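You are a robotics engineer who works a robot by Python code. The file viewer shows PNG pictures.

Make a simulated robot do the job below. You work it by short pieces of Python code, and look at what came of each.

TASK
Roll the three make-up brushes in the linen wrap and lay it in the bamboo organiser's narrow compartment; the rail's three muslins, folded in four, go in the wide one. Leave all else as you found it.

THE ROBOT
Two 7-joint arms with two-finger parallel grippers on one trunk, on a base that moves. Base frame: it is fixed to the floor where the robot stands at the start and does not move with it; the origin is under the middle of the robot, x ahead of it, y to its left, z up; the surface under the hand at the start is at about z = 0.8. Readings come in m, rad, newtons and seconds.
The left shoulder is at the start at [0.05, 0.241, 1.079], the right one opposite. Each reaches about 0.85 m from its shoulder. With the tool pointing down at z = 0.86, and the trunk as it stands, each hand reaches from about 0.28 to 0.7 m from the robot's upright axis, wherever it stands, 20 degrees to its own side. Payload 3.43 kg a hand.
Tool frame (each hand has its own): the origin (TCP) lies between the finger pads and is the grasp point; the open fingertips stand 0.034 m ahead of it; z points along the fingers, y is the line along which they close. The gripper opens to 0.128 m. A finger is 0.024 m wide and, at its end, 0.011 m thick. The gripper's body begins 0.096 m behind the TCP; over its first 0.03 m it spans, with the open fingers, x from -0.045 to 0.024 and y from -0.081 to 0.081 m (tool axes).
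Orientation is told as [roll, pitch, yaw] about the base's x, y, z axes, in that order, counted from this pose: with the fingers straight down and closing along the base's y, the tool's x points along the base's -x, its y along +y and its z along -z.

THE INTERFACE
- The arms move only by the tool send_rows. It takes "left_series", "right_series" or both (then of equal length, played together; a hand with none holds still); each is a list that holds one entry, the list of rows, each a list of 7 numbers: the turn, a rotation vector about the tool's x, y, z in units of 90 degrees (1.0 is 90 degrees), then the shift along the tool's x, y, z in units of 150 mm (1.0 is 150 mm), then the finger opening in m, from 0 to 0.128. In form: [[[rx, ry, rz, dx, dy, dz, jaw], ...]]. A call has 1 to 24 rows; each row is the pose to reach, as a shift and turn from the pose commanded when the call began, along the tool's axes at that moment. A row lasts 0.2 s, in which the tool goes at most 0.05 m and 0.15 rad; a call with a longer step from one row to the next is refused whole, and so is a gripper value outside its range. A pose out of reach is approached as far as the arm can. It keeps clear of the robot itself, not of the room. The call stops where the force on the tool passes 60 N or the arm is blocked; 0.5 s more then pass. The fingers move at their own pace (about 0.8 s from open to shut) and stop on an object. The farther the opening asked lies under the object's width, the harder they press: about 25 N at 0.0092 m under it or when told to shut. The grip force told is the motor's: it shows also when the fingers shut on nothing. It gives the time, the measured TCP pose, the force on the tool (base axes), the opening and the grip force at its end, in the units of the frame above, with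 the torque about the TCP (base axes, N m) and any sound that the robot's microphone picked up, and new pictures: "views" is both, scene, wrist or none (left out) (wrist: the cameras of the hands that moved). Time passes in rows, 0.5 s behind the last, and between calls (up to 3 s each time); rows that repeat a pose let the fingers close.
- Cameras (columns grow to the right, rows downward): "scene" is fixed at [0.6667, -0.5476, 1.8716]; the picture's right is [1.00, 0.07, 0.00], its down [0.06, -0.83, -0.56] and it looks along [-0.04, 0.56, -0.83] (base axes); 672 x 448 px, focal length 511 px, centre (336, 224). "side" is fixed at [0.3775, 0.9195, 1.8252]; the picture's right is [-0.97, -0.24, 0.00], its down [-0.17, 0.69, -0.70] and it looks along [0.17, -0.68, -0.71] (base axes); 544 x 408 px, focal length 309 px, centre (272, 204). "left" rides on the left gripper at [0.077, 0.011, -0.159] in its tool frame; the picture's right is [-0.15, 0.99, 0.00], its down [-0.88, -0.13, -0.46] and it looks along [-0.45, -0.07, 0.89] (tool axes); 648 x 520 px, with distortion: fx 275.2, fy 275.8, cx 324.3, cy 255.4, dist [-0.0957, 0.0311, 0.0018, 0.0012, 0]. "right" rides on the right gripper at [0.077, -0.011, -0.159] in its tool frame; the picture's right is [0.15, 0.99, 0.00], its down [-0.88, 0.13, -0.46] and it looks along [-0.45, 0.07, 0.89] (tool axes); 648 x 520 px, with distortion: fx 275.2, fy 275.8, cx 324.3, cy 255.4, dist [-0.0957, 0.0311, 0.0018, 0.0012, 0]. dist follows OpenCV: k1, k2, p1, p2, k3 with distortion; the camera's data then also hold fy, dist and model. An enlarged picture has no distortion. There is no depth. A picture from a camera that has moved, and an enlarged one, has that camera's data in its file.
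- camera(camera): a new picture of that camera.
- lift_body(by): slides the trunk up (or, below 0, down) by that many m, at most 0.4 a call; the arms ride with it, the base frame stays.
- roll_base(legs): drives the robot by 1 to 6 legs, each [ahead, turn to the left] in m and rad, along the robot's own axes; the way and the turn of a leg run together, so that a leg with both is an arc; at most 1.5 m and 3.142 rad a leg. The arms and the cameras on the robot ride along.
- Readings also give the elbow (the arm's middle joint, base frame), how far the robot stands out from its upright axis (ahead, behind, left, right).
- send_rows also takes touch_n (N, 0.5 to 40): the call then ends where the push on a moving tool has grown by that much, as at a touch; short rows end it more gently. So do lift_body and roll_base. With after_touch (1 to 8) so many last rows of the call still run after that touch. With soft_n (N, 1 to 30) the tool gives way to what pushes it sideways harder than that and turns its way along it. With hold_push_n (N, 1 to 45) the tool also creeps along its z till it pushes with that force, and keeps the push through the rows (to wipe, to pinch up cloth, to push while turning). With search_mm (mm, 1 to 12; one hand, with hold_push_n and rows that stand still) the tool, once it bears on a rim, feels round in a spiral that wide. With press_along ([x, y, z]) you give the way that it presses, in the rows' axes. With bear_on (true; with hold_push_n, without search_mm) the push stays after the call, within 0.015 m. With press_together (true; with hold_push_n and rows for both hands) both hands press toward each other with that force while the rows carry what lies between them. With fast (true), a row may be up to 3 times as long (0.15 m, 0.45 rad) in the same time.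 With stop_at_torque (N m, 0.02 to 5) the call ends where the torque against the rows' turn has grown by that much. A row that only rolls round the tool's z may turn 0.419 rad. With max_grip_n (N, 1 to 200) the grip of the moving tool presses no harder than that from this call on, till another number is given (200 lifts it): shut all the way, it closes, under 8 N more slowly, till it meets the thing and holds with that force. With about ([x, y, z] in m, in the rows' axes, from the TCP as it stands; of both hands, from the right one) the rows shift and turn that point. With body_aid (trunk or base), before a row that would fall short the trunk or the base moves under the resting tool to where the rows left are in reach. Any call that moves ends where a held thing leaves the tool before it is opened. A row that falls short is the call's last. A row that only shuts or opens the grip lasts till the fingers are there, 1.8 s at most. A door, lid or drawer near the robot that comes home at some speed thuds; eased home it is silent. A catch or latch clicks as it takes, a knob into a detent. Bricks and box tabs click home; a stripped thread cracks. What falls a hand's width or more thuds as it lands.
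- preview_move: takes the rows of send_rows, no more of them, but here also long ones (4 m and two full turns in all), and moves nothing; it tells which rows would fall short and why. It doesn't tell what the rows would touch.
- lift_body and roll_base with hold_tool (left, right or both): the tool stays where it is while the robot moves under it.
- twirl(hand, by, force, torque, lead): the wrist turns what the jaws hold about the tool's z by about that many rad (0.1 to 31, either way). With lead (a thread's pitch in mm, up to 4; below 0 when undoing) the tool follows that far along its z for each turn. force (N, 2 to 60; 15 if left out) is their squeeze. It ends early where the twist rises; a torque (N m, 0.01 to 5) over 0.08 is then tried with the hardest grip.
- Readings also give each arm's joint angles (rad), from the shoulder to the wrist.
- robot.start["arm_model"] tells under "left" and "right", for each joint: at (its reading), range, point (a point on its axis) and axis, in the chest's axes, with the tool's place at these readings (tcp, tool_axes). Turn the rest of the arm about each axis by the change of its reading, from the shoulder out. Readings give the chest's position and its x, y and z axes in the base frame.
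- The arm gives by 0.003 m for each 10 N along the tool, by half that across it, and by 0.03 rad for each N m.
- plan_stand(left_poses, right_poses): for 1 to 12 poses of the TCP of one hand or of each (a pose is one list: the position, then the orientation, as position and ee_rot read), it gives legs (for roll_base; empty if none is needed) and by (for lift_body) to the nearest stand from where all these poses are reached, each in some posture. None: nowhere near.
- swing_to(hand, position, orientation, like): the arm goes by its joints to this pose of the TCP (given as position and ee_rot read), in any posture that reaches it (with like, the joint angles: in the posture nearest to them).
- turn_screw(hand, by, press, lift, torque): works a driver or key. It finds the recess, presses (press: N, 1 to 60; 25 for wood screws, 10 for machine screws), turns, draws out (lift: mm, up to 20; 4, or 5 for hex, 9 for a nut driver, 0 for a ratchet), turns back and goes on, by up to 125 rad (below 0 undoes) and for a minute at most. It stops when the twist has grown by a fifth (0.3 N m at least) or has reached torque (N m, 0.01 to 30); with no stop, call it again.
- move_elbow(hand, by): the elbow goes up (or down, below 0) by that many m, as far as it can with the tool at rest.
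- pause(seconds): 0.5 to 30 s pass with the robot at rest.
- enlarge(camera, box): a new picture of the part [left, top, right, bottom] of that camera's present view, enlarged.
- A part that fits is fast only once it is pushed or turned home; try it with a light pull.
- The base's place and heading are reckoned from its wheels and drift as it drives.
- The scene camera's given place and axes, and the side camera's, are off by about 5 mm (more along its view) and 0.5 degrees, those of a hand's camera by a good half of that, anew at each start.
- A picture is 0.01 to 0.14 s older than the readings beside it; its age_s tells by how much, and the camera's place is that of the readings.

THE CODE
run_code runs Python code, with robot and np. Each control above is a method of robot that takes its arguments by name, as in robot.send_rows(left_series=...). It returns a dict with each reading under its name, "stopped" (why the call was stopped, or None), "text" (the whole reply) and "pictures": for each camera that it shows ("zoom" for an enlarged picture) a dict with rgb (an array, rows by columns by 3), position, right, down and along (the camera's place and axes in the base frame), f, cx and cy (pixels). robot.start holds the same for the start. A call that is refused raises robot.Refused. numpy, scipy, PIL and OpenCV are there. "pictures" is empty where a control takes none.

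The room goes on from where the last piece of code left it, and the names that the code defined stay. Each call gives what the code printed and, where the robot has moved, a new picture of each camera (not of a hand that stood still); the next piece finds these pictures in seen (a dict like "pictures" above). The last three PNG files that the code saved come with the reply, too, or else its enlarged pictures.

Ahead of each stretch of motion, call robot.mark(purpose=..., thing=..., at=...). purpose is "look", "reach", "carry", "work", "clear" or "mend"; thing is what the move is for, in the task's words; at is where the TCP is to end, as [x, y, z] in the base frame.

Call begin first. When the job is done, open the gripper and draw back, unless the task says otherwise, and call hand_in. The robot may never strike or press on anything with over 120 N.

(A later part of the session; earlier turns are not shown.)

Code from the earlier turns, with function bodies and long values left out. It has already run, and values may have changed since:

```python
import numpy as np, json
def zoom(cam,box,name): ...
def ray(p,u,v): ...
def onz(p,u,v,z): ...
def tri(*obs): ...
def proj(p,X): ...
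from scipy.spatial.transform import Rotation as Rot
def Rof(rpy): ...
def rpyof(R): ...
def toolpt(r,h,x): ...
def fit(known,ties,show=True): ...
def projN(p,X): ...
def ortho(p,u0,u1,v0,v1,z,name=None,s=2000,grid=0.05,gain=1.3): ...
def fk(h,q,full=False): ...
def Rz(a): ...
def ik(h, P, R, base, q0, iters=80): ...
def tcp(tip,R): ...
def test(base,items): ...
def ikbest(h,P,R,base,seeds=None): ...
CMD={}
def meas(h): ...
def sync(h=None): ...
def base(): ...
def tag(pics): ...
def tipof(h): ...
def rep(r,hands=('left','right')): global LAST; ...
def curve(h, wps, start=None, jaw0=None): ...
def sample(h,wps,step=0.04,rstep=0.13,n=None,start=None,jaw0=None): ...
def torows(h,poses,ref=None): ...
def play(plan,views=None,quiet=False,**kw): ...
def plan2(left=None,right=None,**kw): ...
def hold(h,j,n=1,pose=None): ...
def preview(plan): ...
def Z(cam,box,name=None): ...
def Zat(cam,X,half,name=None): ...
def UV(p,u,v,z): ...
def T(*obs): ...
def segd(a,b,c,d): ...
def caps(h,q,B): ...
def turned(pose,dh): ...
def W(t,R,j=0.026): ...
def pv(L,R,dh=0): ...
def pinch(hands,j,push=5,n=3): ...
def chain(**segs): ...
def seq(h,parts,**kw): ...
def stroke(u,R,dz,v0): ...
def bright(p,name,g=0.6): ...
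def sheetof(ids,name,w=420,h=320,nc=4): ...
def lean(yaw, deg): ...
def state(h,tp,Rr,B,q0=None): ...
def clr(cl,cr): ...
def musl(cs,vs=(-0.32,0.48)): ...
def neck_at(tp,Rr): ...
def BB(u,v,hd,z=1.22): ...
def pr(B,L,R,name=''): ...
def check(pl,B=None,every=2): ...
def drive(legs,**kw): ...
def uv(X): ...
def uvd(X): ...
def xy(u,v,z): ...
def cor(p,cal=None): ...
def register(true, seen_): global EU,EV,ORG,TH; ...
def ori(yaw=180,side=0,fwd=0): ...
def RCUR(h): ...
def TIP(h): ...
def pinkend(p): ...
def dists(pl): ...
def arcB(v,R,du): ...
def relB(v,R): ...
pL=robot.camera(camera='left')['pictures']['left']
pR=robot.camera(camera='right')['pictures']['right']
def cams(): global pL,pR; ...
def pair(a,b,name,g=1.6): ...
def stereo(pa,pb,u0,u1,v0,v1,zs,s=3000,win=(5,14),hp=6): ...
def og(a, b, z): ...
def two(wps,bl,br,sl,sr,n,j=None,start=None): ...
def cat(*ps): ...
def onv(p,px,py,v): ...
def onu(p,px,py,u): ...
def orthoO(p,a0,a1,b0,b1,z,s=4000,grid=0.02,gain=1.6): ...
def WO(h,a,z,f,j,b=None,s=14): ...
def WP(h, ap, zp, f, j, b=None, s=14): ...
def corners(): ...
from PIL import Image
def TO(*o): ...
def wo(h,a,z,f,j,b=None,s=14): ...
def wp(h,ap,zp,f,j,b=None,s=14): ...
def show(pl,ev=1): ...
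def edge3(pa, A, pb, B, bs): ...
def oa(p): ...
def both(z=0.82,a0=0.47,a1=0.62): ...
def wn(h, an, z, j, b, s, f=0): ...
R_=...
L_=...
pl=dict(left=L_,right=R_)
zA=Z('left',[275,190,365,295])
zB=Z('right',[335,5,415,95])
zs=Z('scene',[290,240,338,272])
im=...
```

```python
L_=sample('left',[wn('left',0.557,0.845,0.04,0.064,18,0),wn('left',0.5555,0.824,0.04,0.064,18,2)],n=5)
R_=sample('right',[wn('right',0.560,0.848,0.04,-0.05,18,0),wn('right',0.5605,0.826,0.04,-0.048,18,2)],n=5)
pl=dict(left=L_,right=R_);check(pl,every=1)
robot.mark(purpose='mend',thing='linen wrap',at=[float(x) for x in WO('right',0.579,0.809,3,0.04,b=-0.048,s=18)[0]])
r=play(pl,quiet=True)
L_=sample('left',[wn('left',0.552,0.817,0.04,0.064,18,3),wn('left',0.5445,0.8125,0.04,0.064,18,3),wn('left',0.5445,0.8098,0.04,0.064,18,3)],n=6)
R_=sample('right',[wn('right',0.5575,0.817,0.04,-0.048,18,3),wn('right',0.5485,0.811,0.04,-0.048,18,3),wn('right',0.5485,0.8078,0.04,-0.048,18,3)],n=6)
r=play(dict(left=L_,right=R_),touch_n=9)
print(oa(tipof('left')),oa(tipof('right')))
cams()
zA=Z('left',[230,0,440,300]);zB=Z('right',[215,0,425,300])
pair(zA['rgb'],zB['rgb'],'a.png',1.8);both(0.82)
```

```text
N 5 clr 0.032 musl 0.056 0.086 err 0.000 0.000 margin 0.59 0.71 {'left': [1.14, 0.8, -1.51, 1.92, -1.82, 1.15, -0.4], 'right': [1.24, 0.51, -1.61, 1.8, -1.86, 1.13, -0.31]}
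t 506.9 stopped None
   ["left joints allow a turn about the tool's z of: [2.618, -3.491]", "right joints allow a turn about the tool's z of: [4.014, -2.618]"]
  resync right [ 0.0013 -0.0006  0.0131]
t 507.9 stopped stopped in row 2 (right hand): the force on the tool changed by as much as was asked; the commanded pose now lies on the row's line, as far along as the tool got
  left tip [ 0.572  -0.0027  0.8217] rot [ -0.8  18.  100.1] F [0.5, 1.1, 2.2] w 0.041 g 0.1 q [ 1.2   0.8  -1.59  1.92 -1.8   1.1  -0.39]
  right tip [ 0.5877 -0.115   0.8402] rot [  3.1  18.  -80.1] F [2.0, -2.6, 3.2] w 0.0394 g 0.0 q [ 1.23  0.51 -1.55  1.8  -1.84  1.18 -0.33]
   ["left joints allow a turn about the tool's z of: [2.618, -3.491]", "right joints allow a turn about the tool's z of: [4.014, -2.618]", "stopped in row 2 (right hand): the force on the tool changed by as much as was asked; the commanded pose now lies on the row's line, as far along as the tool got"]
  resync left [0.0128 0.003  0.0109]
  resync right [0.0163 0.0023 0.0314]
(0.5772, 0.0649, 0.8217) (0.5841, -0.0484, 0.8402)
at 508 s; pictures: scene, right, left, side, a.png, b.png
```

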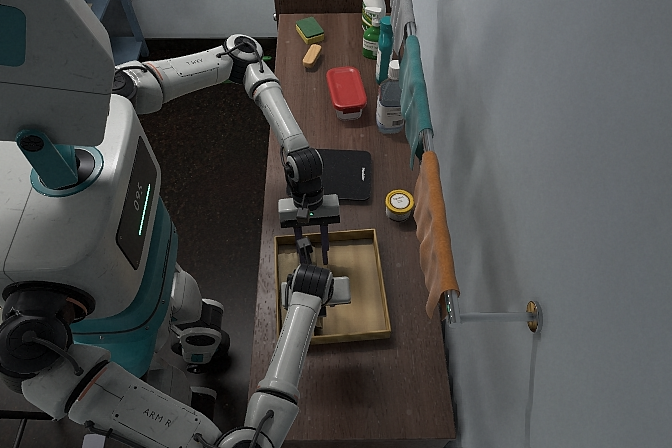

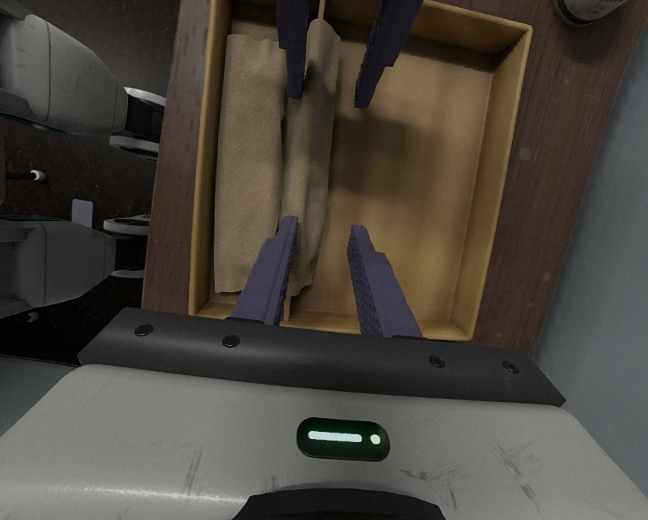

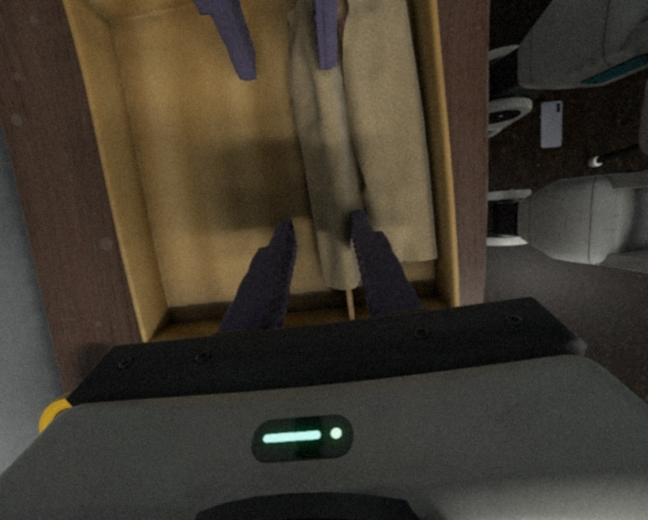

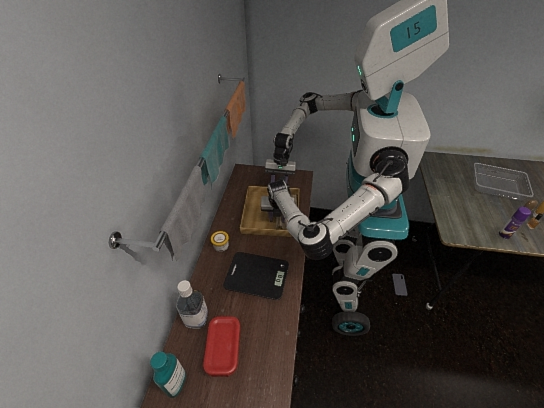

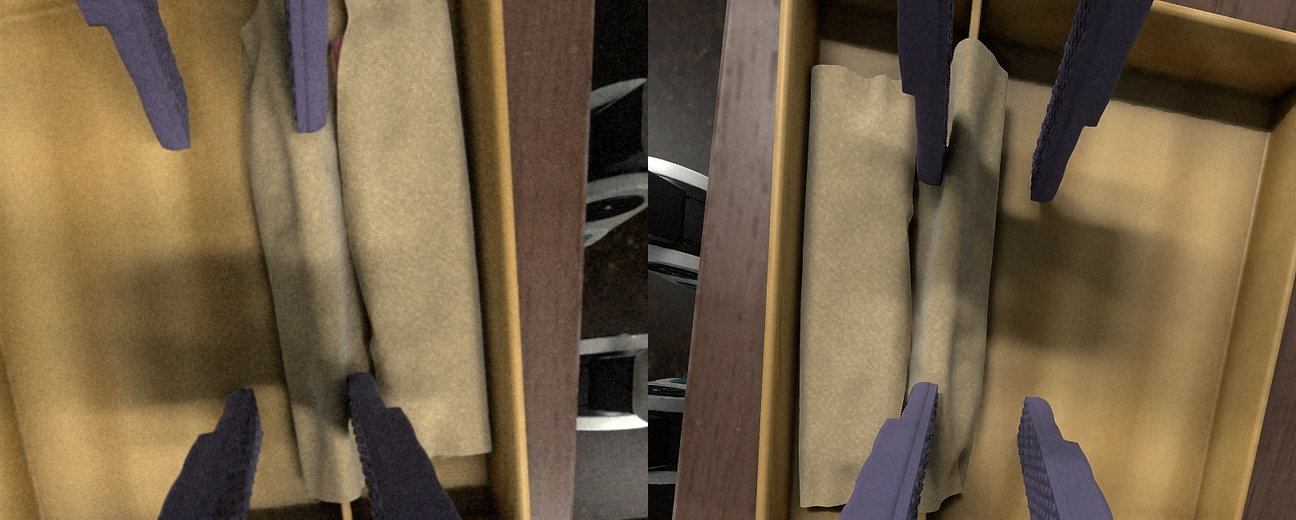

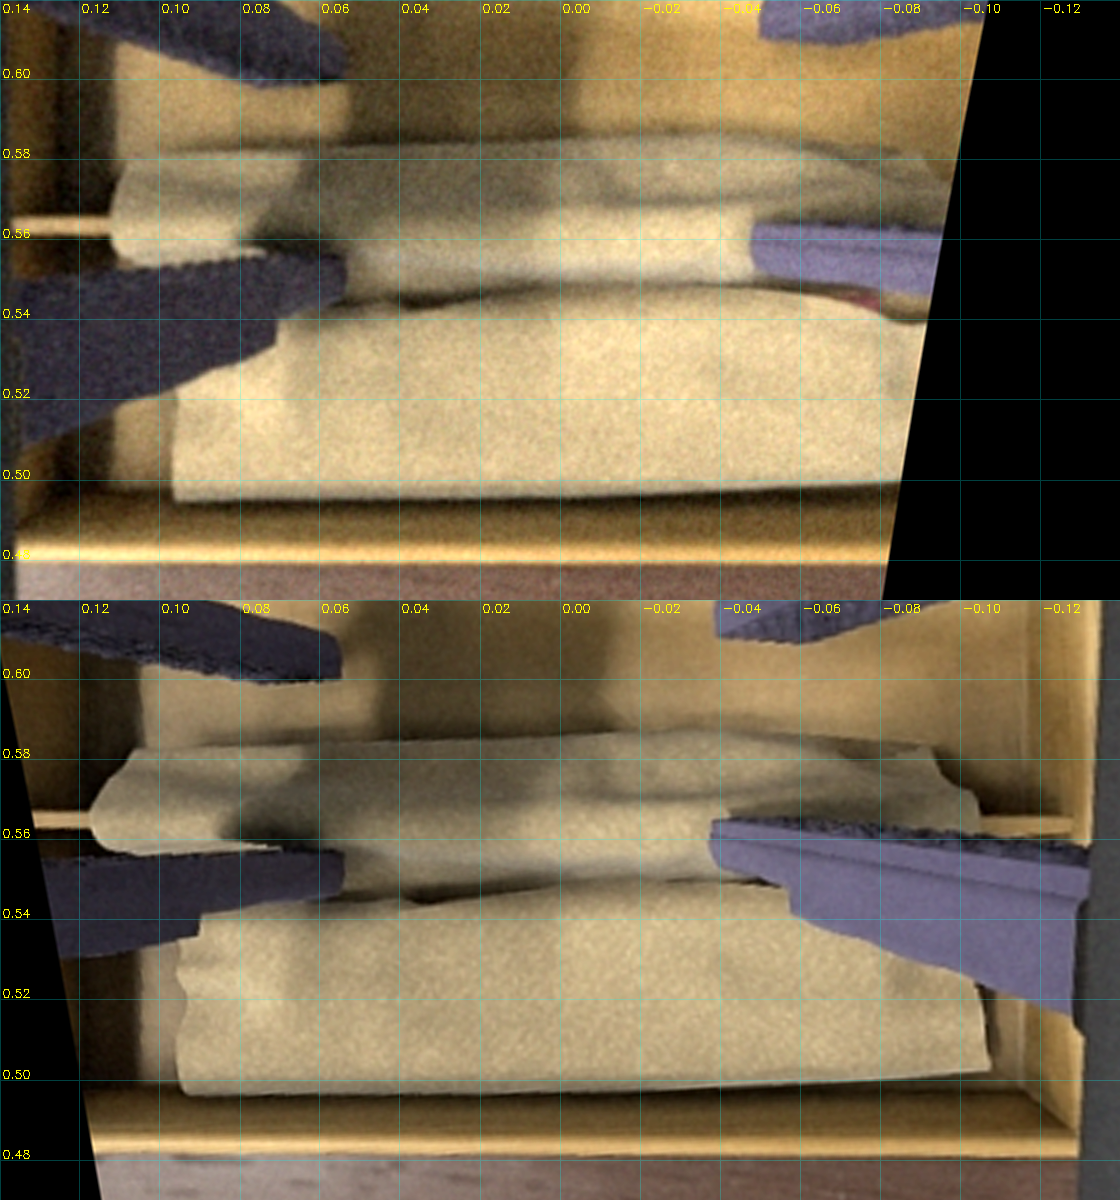

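```python
sync()
R_=sample('right',[wn('right',0.5595,0.8425,0.04,-0.046,18,2),wn('right',0.5565,0.841,0.04,-0.045,18,2)],n=2)
r=play(dict(right=R_),quiet=True)
R_=sample('right',[wn('right',0.5565,0.826,0.04,-0.045,18,2),wn('right',0.5545,0.817,0.04,-0.045,18,3),wn('right',0.547,0.811,0.04,-0.045,18,3),wn('right',0.547,0.8078,0.04,-0.045,18,3)],n=9)
L_=sample('left',[wn('left',0.552,0.817,0.04,0.065,18,3),wn('left',0.5445,0.8125,0.04,0.065,18,3),wn('left',0.5435,0.8098,0.04,0.065,18,3)],n=9)
check(dict(left=L_,right=R_))
r=play(dict(left=L_,right=R_),touch_n=9)
print(oa(tipof('left')),oa(tipof('right')))
cams()
zA=Z('left',[230,0,440,300]);zB=Z('right',[215,0,425,300])
pair(zA['rgb'],zB['rgb'],'a.png',1.8);both(0.82)
```

```text
t 508.7 stopped None
   ["right joints allow a turn about the tool's z of: [4.014, -2.793]"]
N 9 clr 0.030 musl 0.142 0.125 err 0.000 0.000 margin 0.55 0.68 {'left': [1.08, 0.81, -1.5, 1.97, -1.9, 1.13, -0.37], 'right': [1.18, 0.51, -1.62, 1.83, -1.96, 1.12, -0.26]}
t 511.2 stopped stopped in row 9 (right hand): the force on the tool changed by as much as was asked; the commanded pose now lies on the row's line, as far along as the tool got
  left tip [ 0.5589 -0.0034  0.8111] rot [ -1.4  18.  100.4] F [0.6, 0.2, 1.9] w 0.041 g 0.0 q [ 1.18  0.81 -1.61  1.96 -1.87  1.08 -0.34]
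  right tip [ 0.5712 -0.1127  0.8117] rot [  5.1  17.8 -80. ] F [2.7, -1.0, 0.1] w 0.0391 g 0.1 q [ 1.17  0.51 -1.6   1.85 -1.98  1.13 -0.25]
   ["left joints allow a turn about the tool's z of: [2.618, -3.491]", "right joints allow a turn about the tool's z of: [4.014, -2.793]", "stopped in row 9 (right hand): the force on the tool changed by as much as was asked; the commanded pose now lies on the row's line, as far along as the tool got"]
  resync left [0.0007 0.0002 0.0003]
  resync right [0.0004 0.0003 0.0028]
(0.5642, 0.0652, 0.8111) (0.5678, -0.0447, 0.8117)
at 511 s; pictures: scene, right, left, side, a.png, b.png
```

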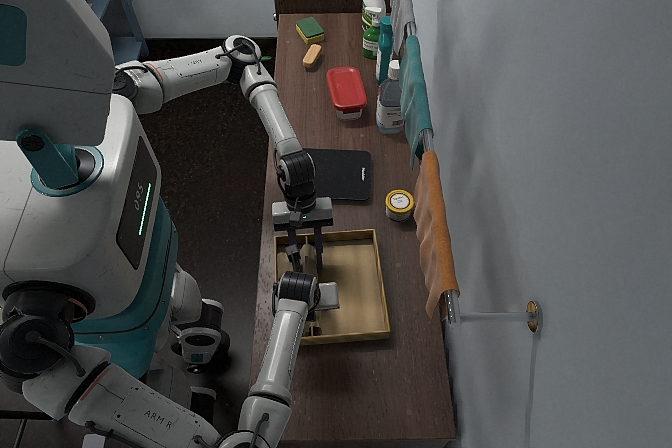

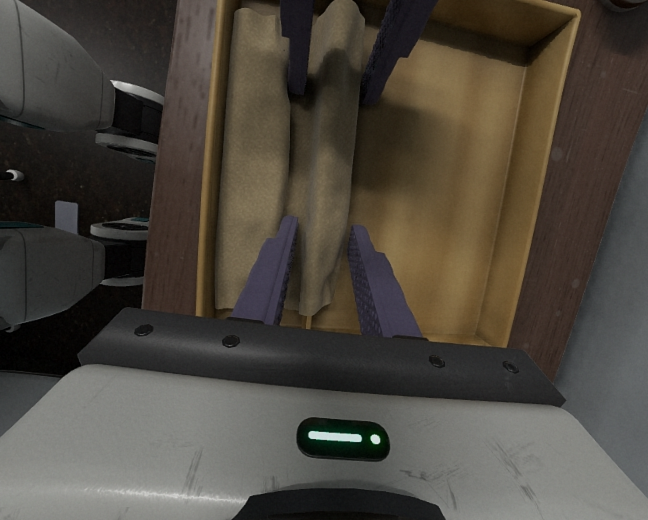

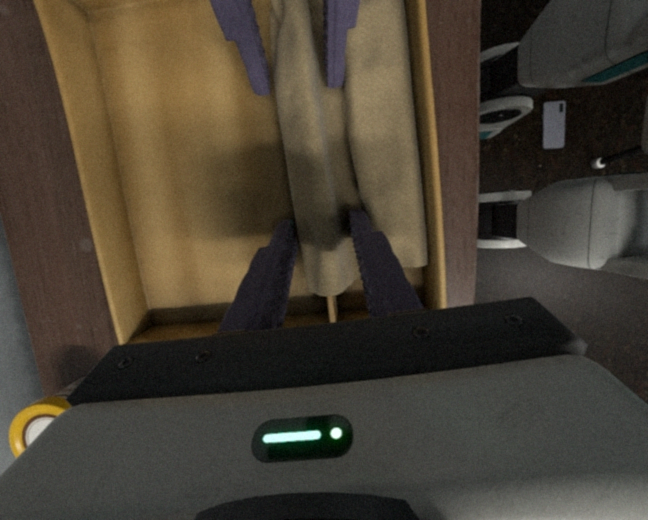

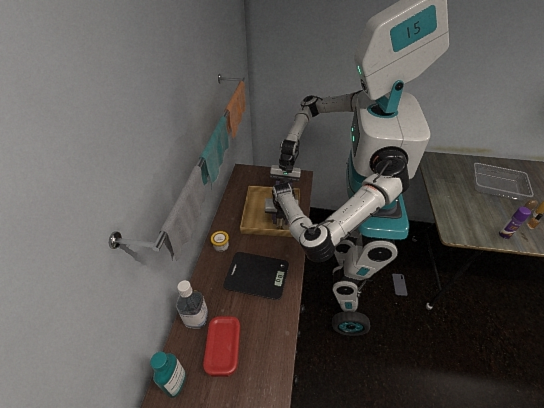

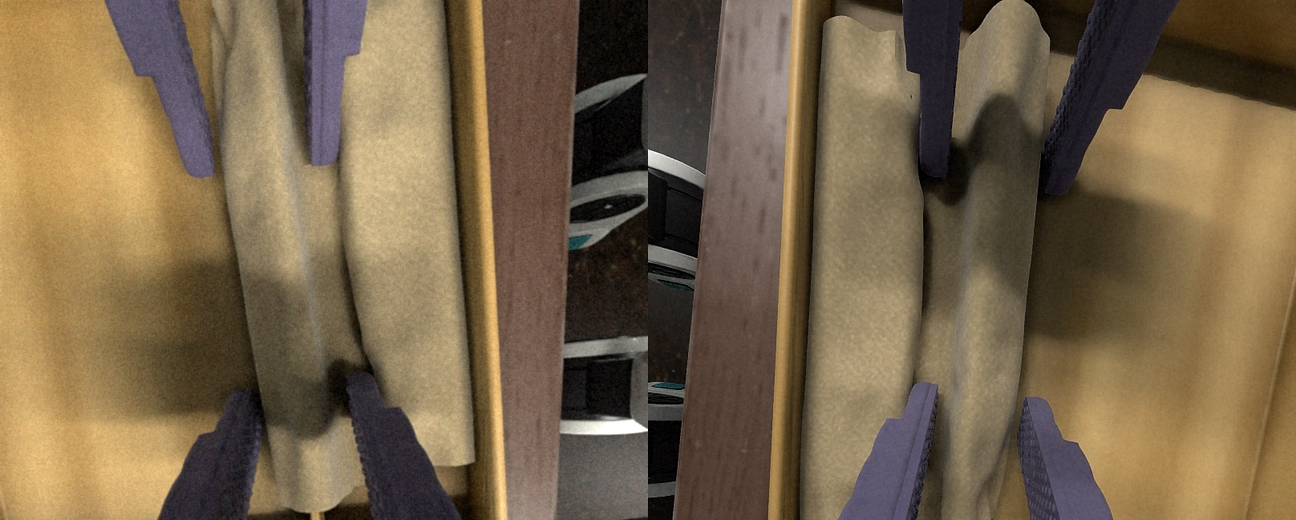

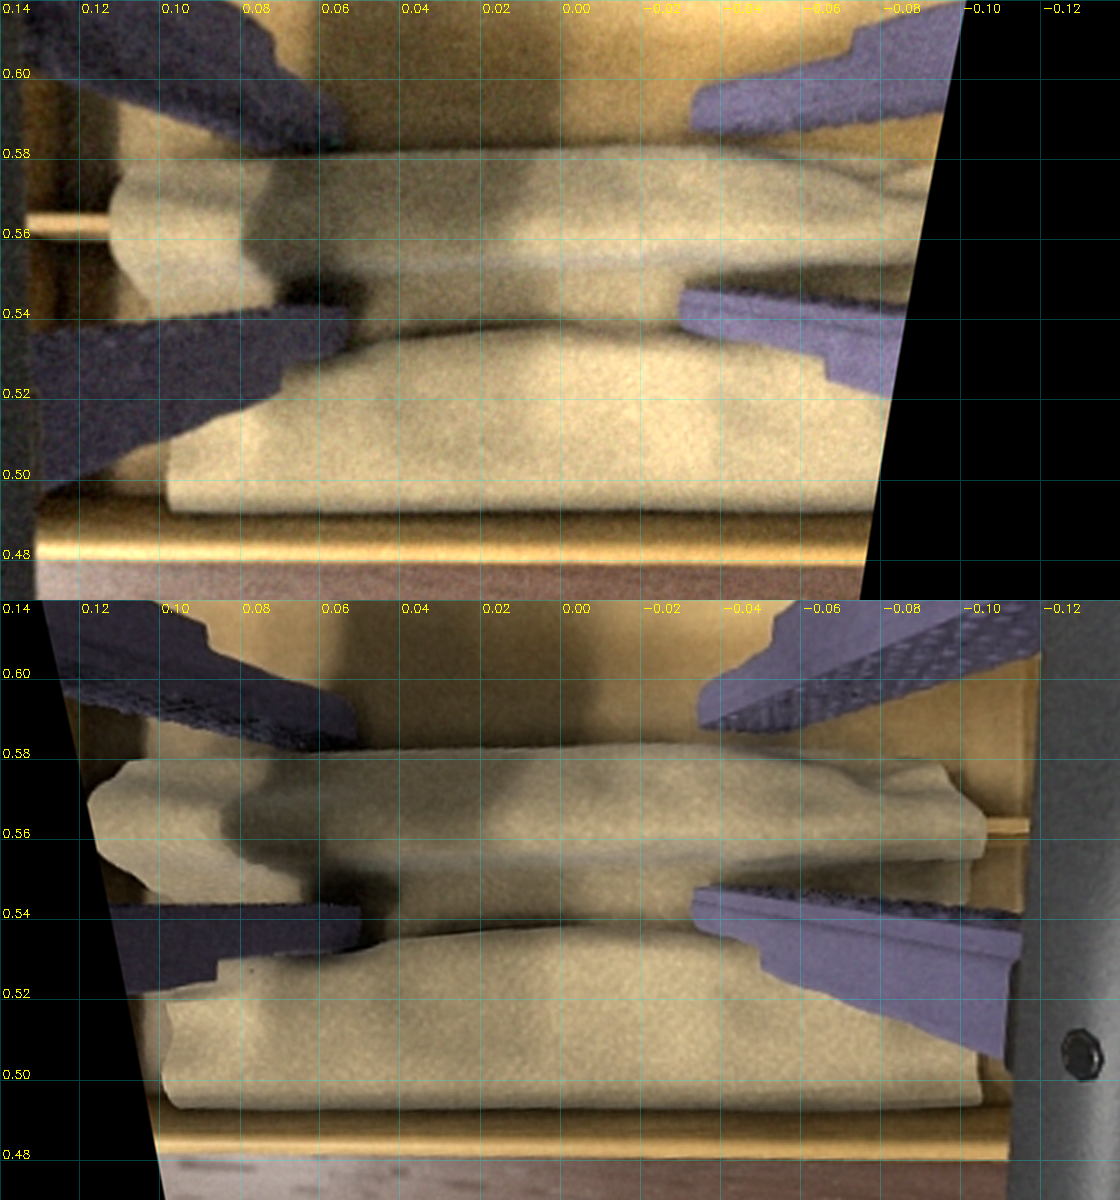

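```python
L_=[W(*wn('left',0.544,0.8092,0.04,0.065,18,4))]
R_=[W(*wn('right',0.5475,0.8098,0.04,-0.045,18,4))]
L_+=sample('left',[wn('left',0.5575,0.8092,0.04,0.065,18,4)],n=5,start=L_[-1][:2],jaw0=0.04)
R_+=sample('right',[wn('right',0.5578,0.8098,0.04,-0.045,18,4)],n=5,start=R_[-1][:2],jaw0=0.04)
pl=dict(left=L_,right=R_);show(pl,2)
r=play(pl)
print(oa(tipof('left')),oa(tipof('right')))
cams()
zA=Z('left',[230,0,440,300]);zB=Z('right',[215,0,425,300])
pair(zA['rgb'],zB['rgb'],'a.png',1.8);both(0.82)
```

```text
left (0.564 0.065 0.811|0.040) (0.570 0.065 0.811|0.040) (0.576 0.065 0.811|0.040) (0.578 0.065 0.811|0.040)
right (0.568 -0.045 0.811|0.040) (0.572 -0.045 0.811|0.040) (0.577 -0.045 0.811|0.040) (0.578 -0.045 0.811|0.040)
t 513.2 stopped None
  left tip [ 0.5708 -0.0032  0.8119] rot [-2.8 18.5 99.9] F [0.7, -0.7, 1.5] w 0.041 g 0.1 q [ 1.18  0.81 -1.6   1.94 -1.88  1.06 -0.36]
  right tip [ 0.5789 -0.1133  0.8112] rot [  5.1  17.4 -80. ] F [0.0, -1.6, 2.6] w 0.0396 g 0.1 q [ 1.17  0.5  -1.59  1.82 -1.96  1.14 -0.27]
   ["left joints allow a turn about the tool's z of: [2.618, -3.491]", "right joints allow a turn about the tool's z of: [4.014, -2.793]"]
(0.576, 0.0644, 0.8119) (0.5754, -0.046, 0.8112)
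at 513 s; pictures: scene, right, left, side, a.png, b.png
```

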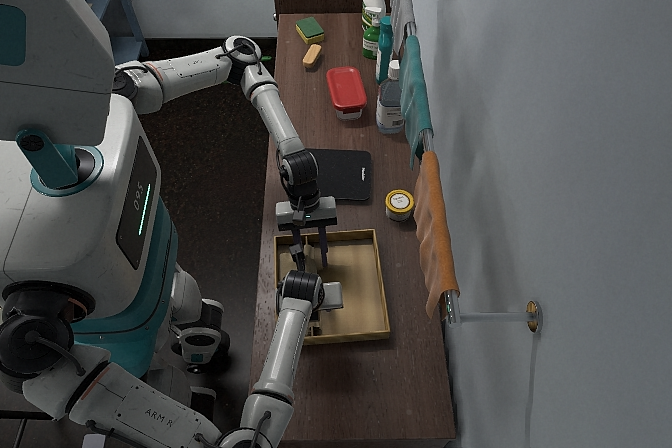

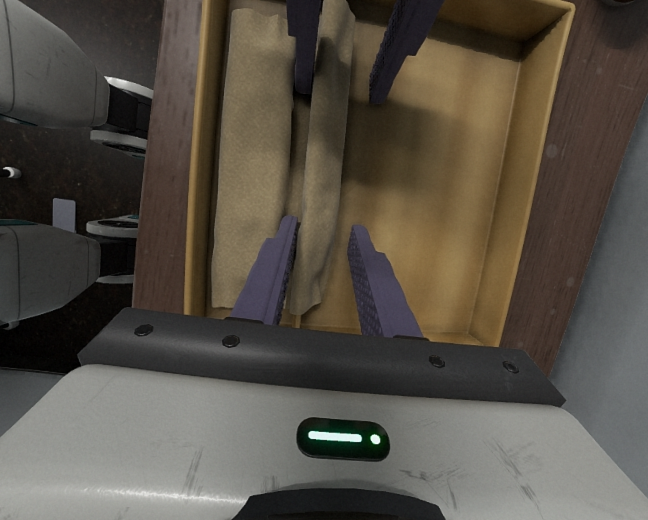

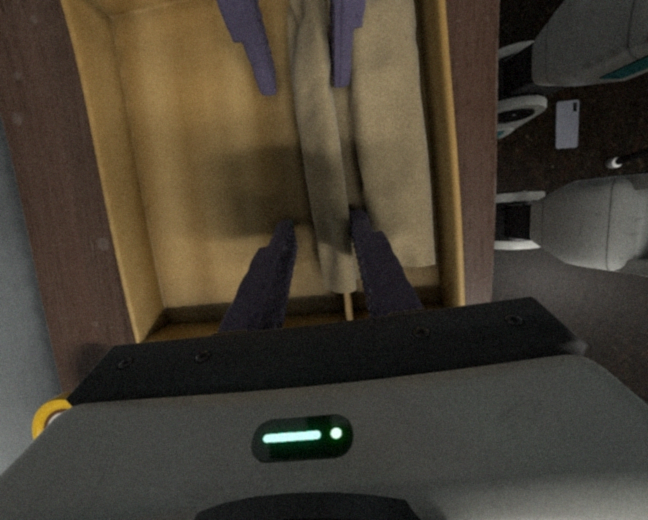

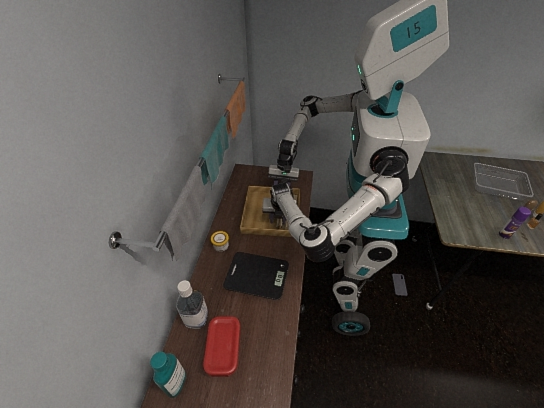

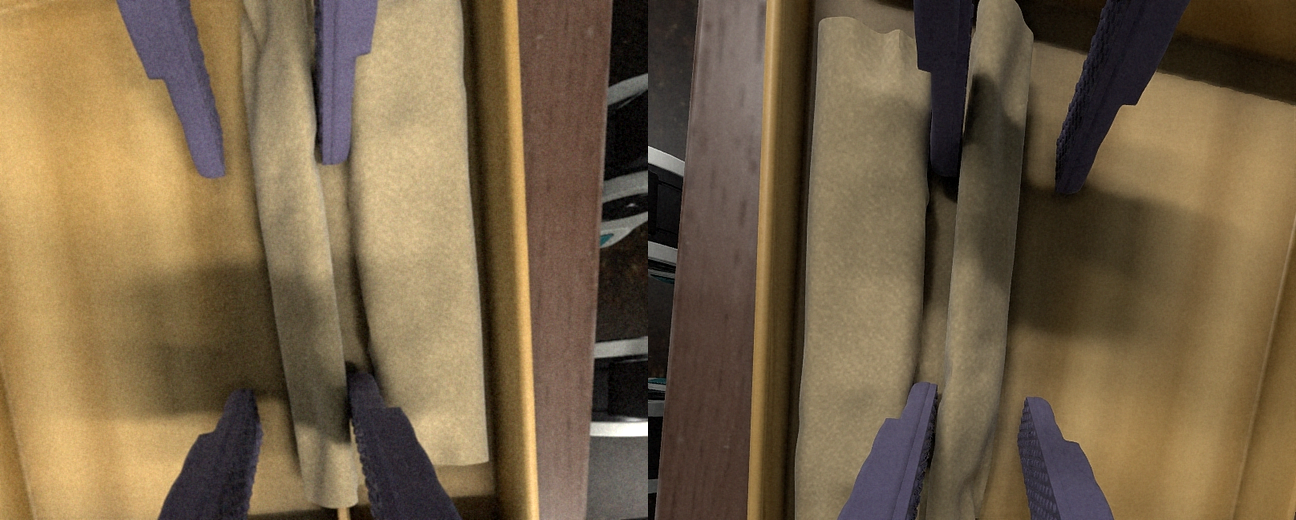

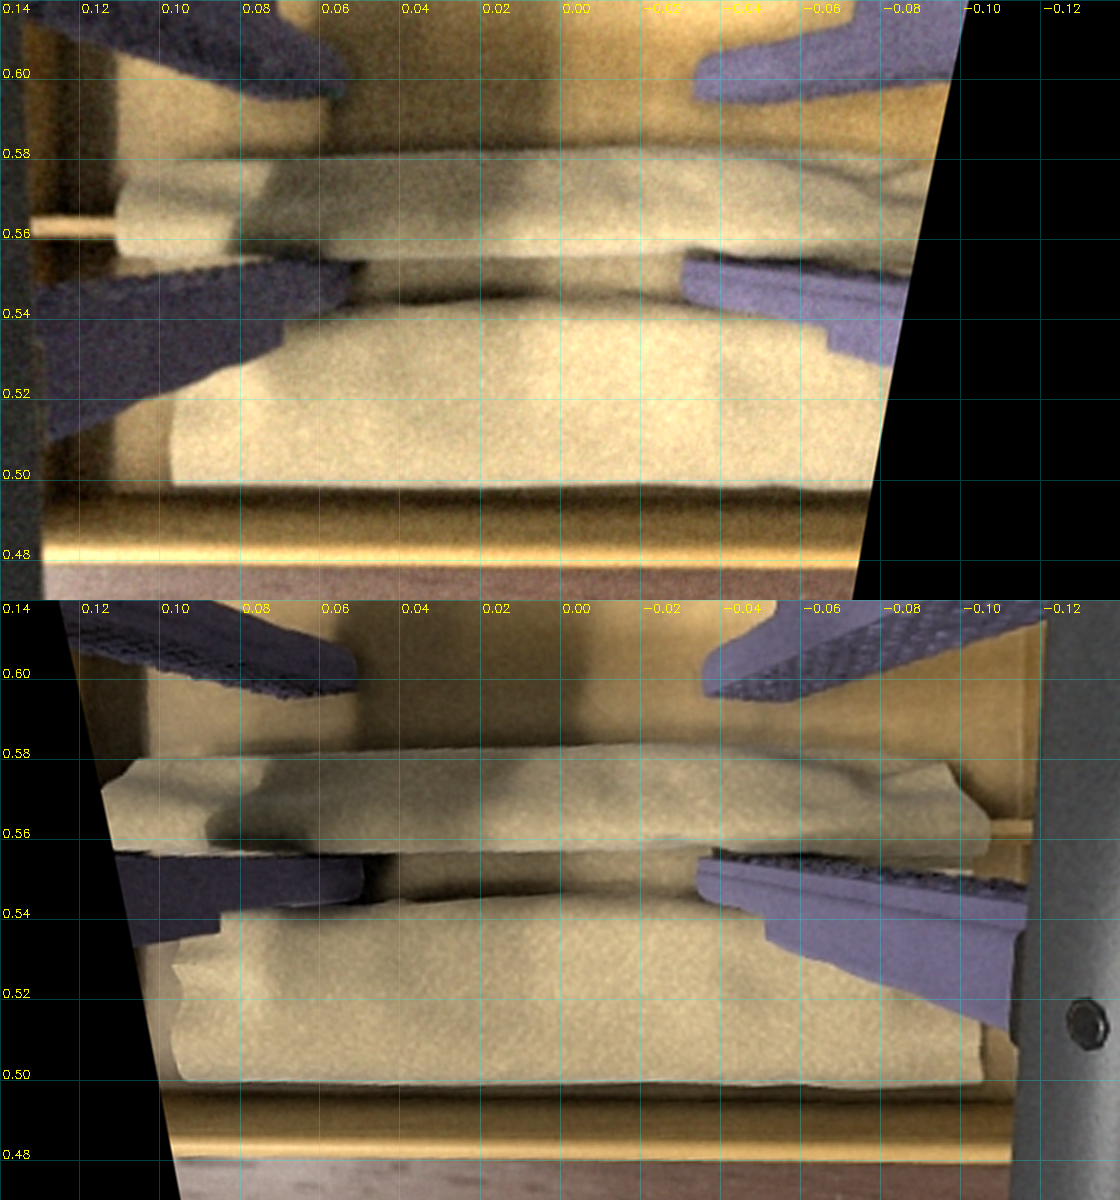

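```python
def hookB(h,b,zf,an):
    p=[W(*wn(h,an,0.8095,0.04,b,18,4))]*2
    p+=sample(h,[wn(h,an-0.003,0.818,0.04,b,18,1),wn(h,an-0.004,0.831,0.042,b,18,-5),wp(h,0.596,0.822,-15,0.056,b,18),wp(h,0.588,zf,-18,0.056,b,18)],n=5,start=p[-1][:2],jaw0=0.04)
    p+=[WP(h,0.581,zf,-18,0.056,b,18),WP(h,0.575,zf,-18,0.056,b,18),WP(h,0.5745,zf+0.003,-20,0.056,b,18),WP(h,0.576,0.823,-23,0.056,b,18),WP(h,0.576,0.830,-25,0.056,b,18),WP(h,0.5735,0.836,-26,0.056,b,18),WP(h,0.5695,0.8405,-26,0.056,b,18)]
    return p
pl=dict(left=hookB('left',0.065,0.8135,0.5605),right=hookB('right',-0.045,0.812,0.5605))
show(pl);check(pl,every=1)
for h in pl:
    p=[CMD[h]]+[x[:2] for x in pl[h]]
    print(h,max(Rot.from_matrix(a[1].T@b[1]).magnitude() for a,b in zip(p[:-1],p[1:])))
```

```text
left (0.581 0.065 0.811|0.040) (0.581 0.065 0.811|0.040) (0.578 0.065 0.820|0.040) (0.577 0.065 0.829|0.042) (0.574 0.065 0.829|0.050) (0.567 0.065 0.828|0.056) (0.561 0.065 0.822|0.056) (0.554 0.065 0.822|0.056) (0.548 0.065 0.822|0.056) (0.548 0.065 0.826|0.056) (0.550 0.065 0.834|0.056) (0.551 0.065 0.842|0.056) (0.548 0.065 0.848|0.056) (0.544 0.065 0.853|0.056)
right (0.581 -0.045 0.811|0.040) (0.581 -0.045 0.811|0.040) (0.578 -0.045 0.820|0.040) (0.577 -0.045 0.829|0.042) (0.574 -0.045 0.829|0.050) (0.567 -0.045 0.828|0.056) (0.561 -0.045 0.821|0.056) (0.554 -0.045 0.821|0.056) (0.548 -0.045 0.821|0.056) (0.548 -0.045 0.825|0.056) (0.550 -0.045 0.834|0.056) (0.551 -0.045 0.842|0.056) (0.548 -0.045 0.848|0.056) (0.544 -0.045 0.853|0.056)
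N 14 clr 0.018 musl 0.057 0.051 err 0.000 0.000 margin 0.58 0.63 {'left': [1.32, 0.59, -1.64, 1.5, -1.22, 1.43, -0.76], 'right': [1.31, 0.36, -1.62, 1.38, -1.23, 1.38, -0.75]}
left 0.09480887750521128
right 0.09480891429654469
at 513 s; pictures: none, as the robot has not moved
```

```python
robot.mark(purpose='reach',thing='linen wrap',at=[float(x) for x in pl['right'][-1][0]])
r=play(pl)
cams()
zA=Z('left',[205,20,415,300]);zB=Z('right',[255,20,465,300])
pair(zA['rgb'],zB['rgb'],'a.png',1.8);both(0.835)
zA2=Z('left',[245,190,335,295]);zB2=Z('right',[355,35,445,135]);pair(zA2['rgb'],zB2['rgb'],'c.png',2.0)
```

```text
t 516.5 stopped None
  left tip [ 0.5378 -0.0054  0.8532] rot [26.7 16.2 99.5] F [0.8, -0.5, 0.4] w 0.0562 g 0.0 q [ 1.24  0.61 -1.52  1.52 -1.3   1.48 -0.73]
  right tip [ 0.5463 -0.1159  0.8523] rot [-24.6  19.8 -80.4] F [0.0, -1.5, -0.5] w 0.0559 g 0.1 q [ 1.21  0.36 -1.47  1.4  -1.36  1.47 -0.72]
   ["left joints allow a turn about the tool's z of: [2.269, -3.84]", "right joints allow a turn about the tool's z of: [3.84, -2.269]"]
at 516 s; pictures: scene, right, left, side, a.png, b.png, c.png
```

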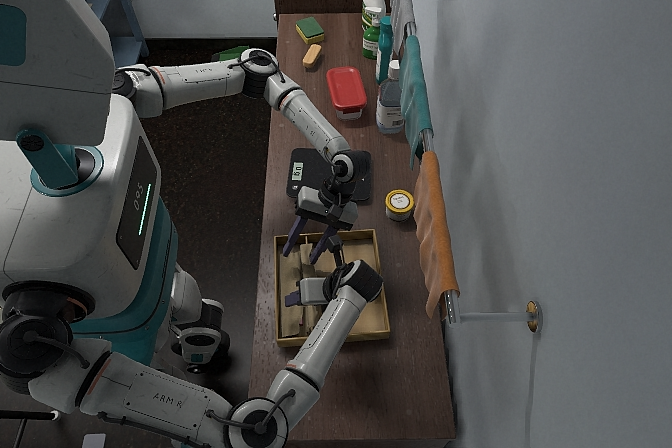

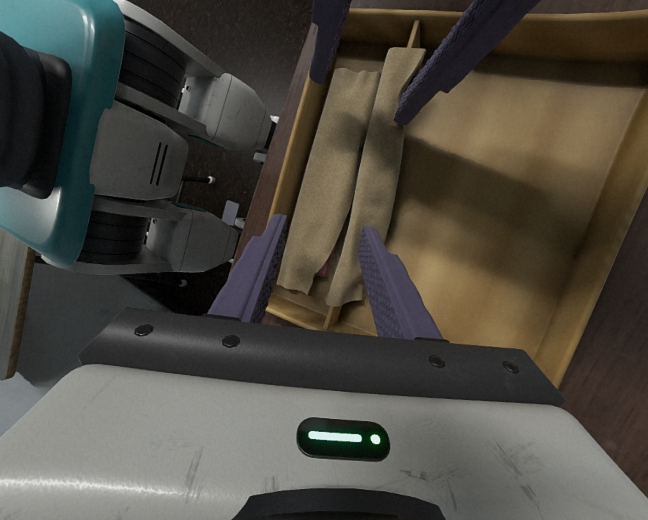

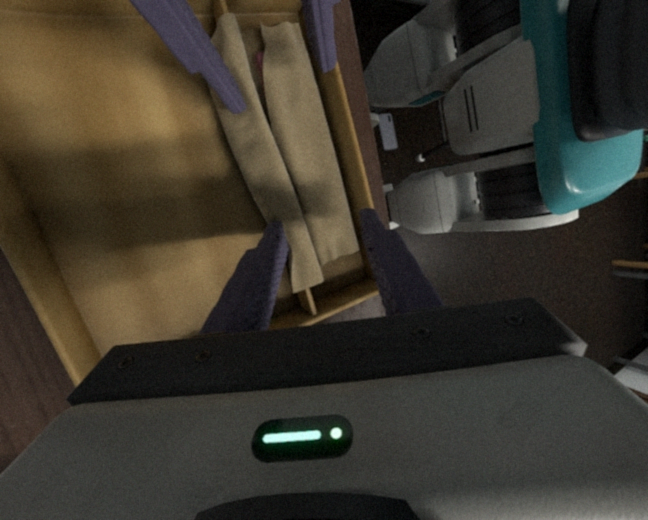

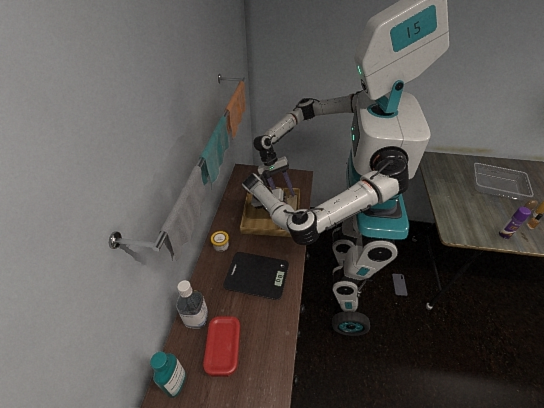

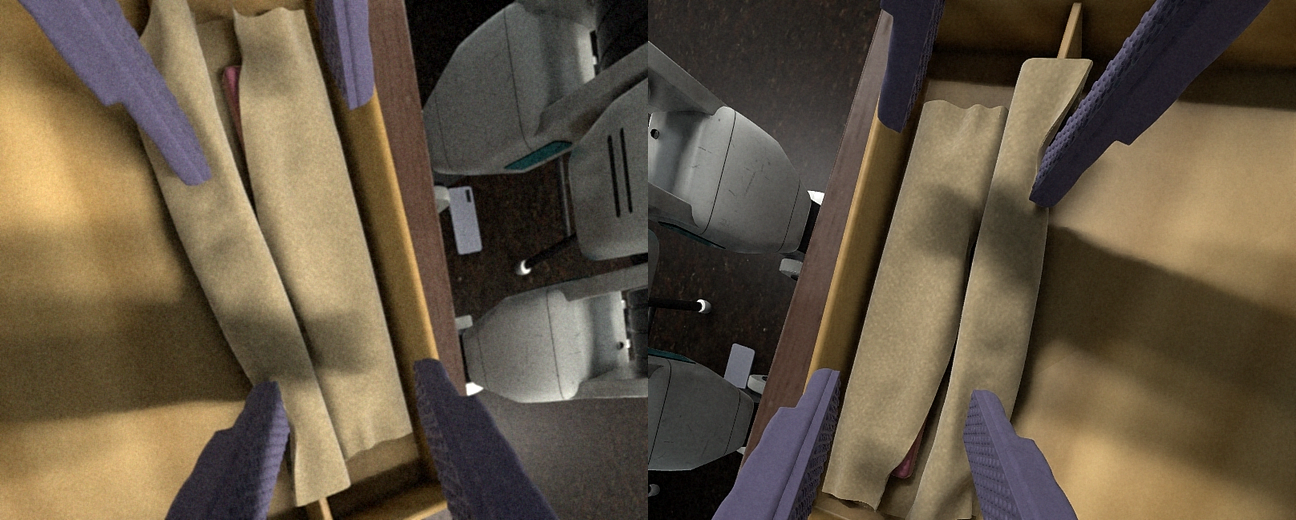

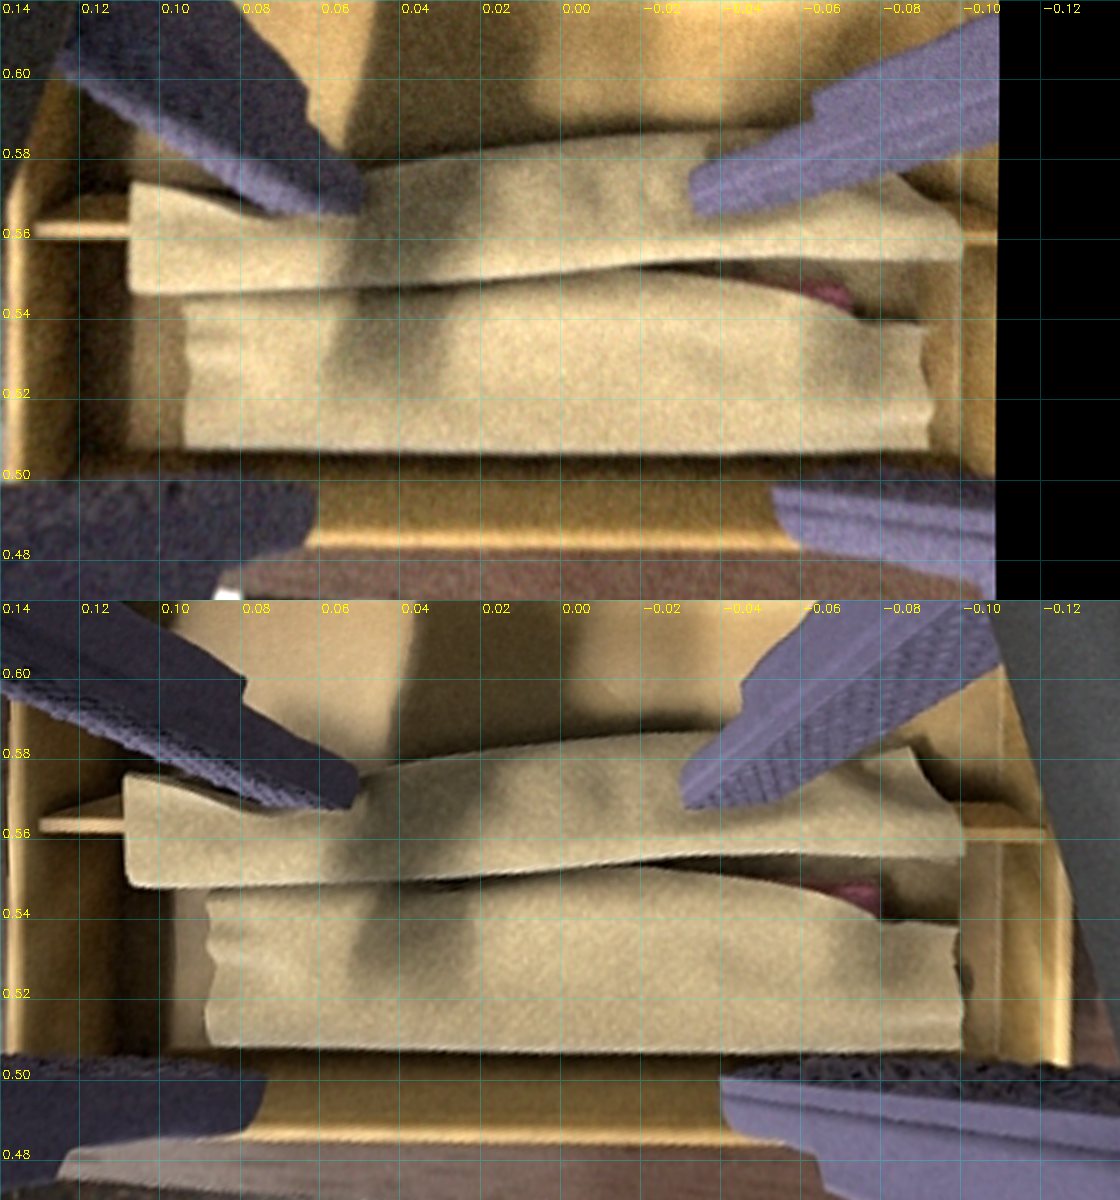

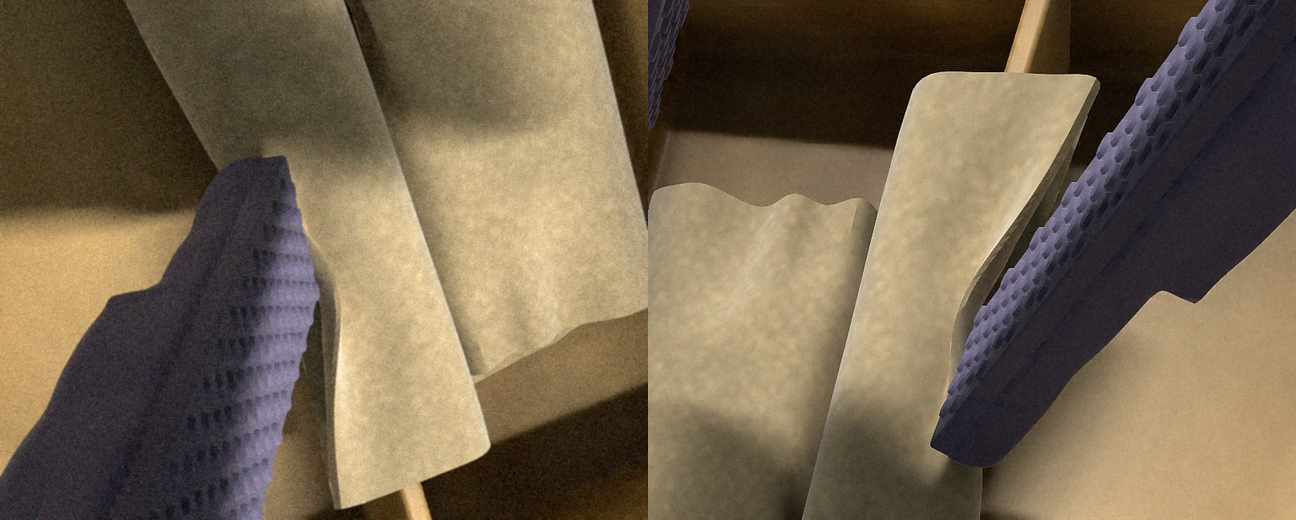

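```python
L_=[WP('left',0.5685,0.840,-25,0.049,0.070,17),WP('left',0.568,0.8395,-23,0.041,0.076,15),WP('left',0.5675,0.839,-21,0.033,0.082,13),WP('left',0.5672,0.8386,-18,0.025,0.086,12),WP('left',0.567,0.8385,-15,0.017,0.087,11),WP('left',0.5665,0.8385,-13,0.009,0.087,11),WP('left',0.5655,0.8387,-12,0.0,0.087,11)]
L_+=[L_[-1]]*3
R_=sample('right',[wp('right',0.588,0.852,-20,0.05,-0.05,18)],n=5)
pl=dict(left=L_,right=R_);check(pl,every=1)
r=play(pl)
cams()
zA=Z('left',[235,20,445,300]);zB=Z('right',[255,0,465,280])
pair(zA['rgb'],zB['rgb'],'a.png',1.8)
```

```text
N 10 clr 0.022 musl 0.058 0.042 err 0.000 0.000 margin 0.58 0.63 {'left': [1.32, 0.69, -1.62, 1.72, -1.51, 1.34, -0.54], 'right': [1.33, 0.4, -1.61, 1.45, -1.31, 1.33, -0.7]}
t 518.6 stopped None
  left tip [0.5568 0.0178 0.8398] rot [12.7 10.1 99.9] F [0.0, -0.5, 1.0] w 0.0 g 17.9 q [ 1.28  0.69 -1.58  1.73 -1.54  1.37 -0.52]
  right tip [ 0.5674 -0.1189  0.8598] rot [-18.7  19.2 -79.8] F [-1.2, -0.3, -1.4] w 0.0499 g 0.2 q [ 1.24  0.39 -1.47  1.45 -1.42  1.43 -0.68]
   ['left_mean force: [0.05, -0.52, 1.09]', 'right_mean force: [-1.19, -0.23, -1.38]', "left joints allow a turn about the tool's z of: [2.443, -3.491]", "right joints allow a turn about the tool's z of: [3.665, -2.269]"]
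at 519 s; pictures: scene, right, left, side, a.png
```

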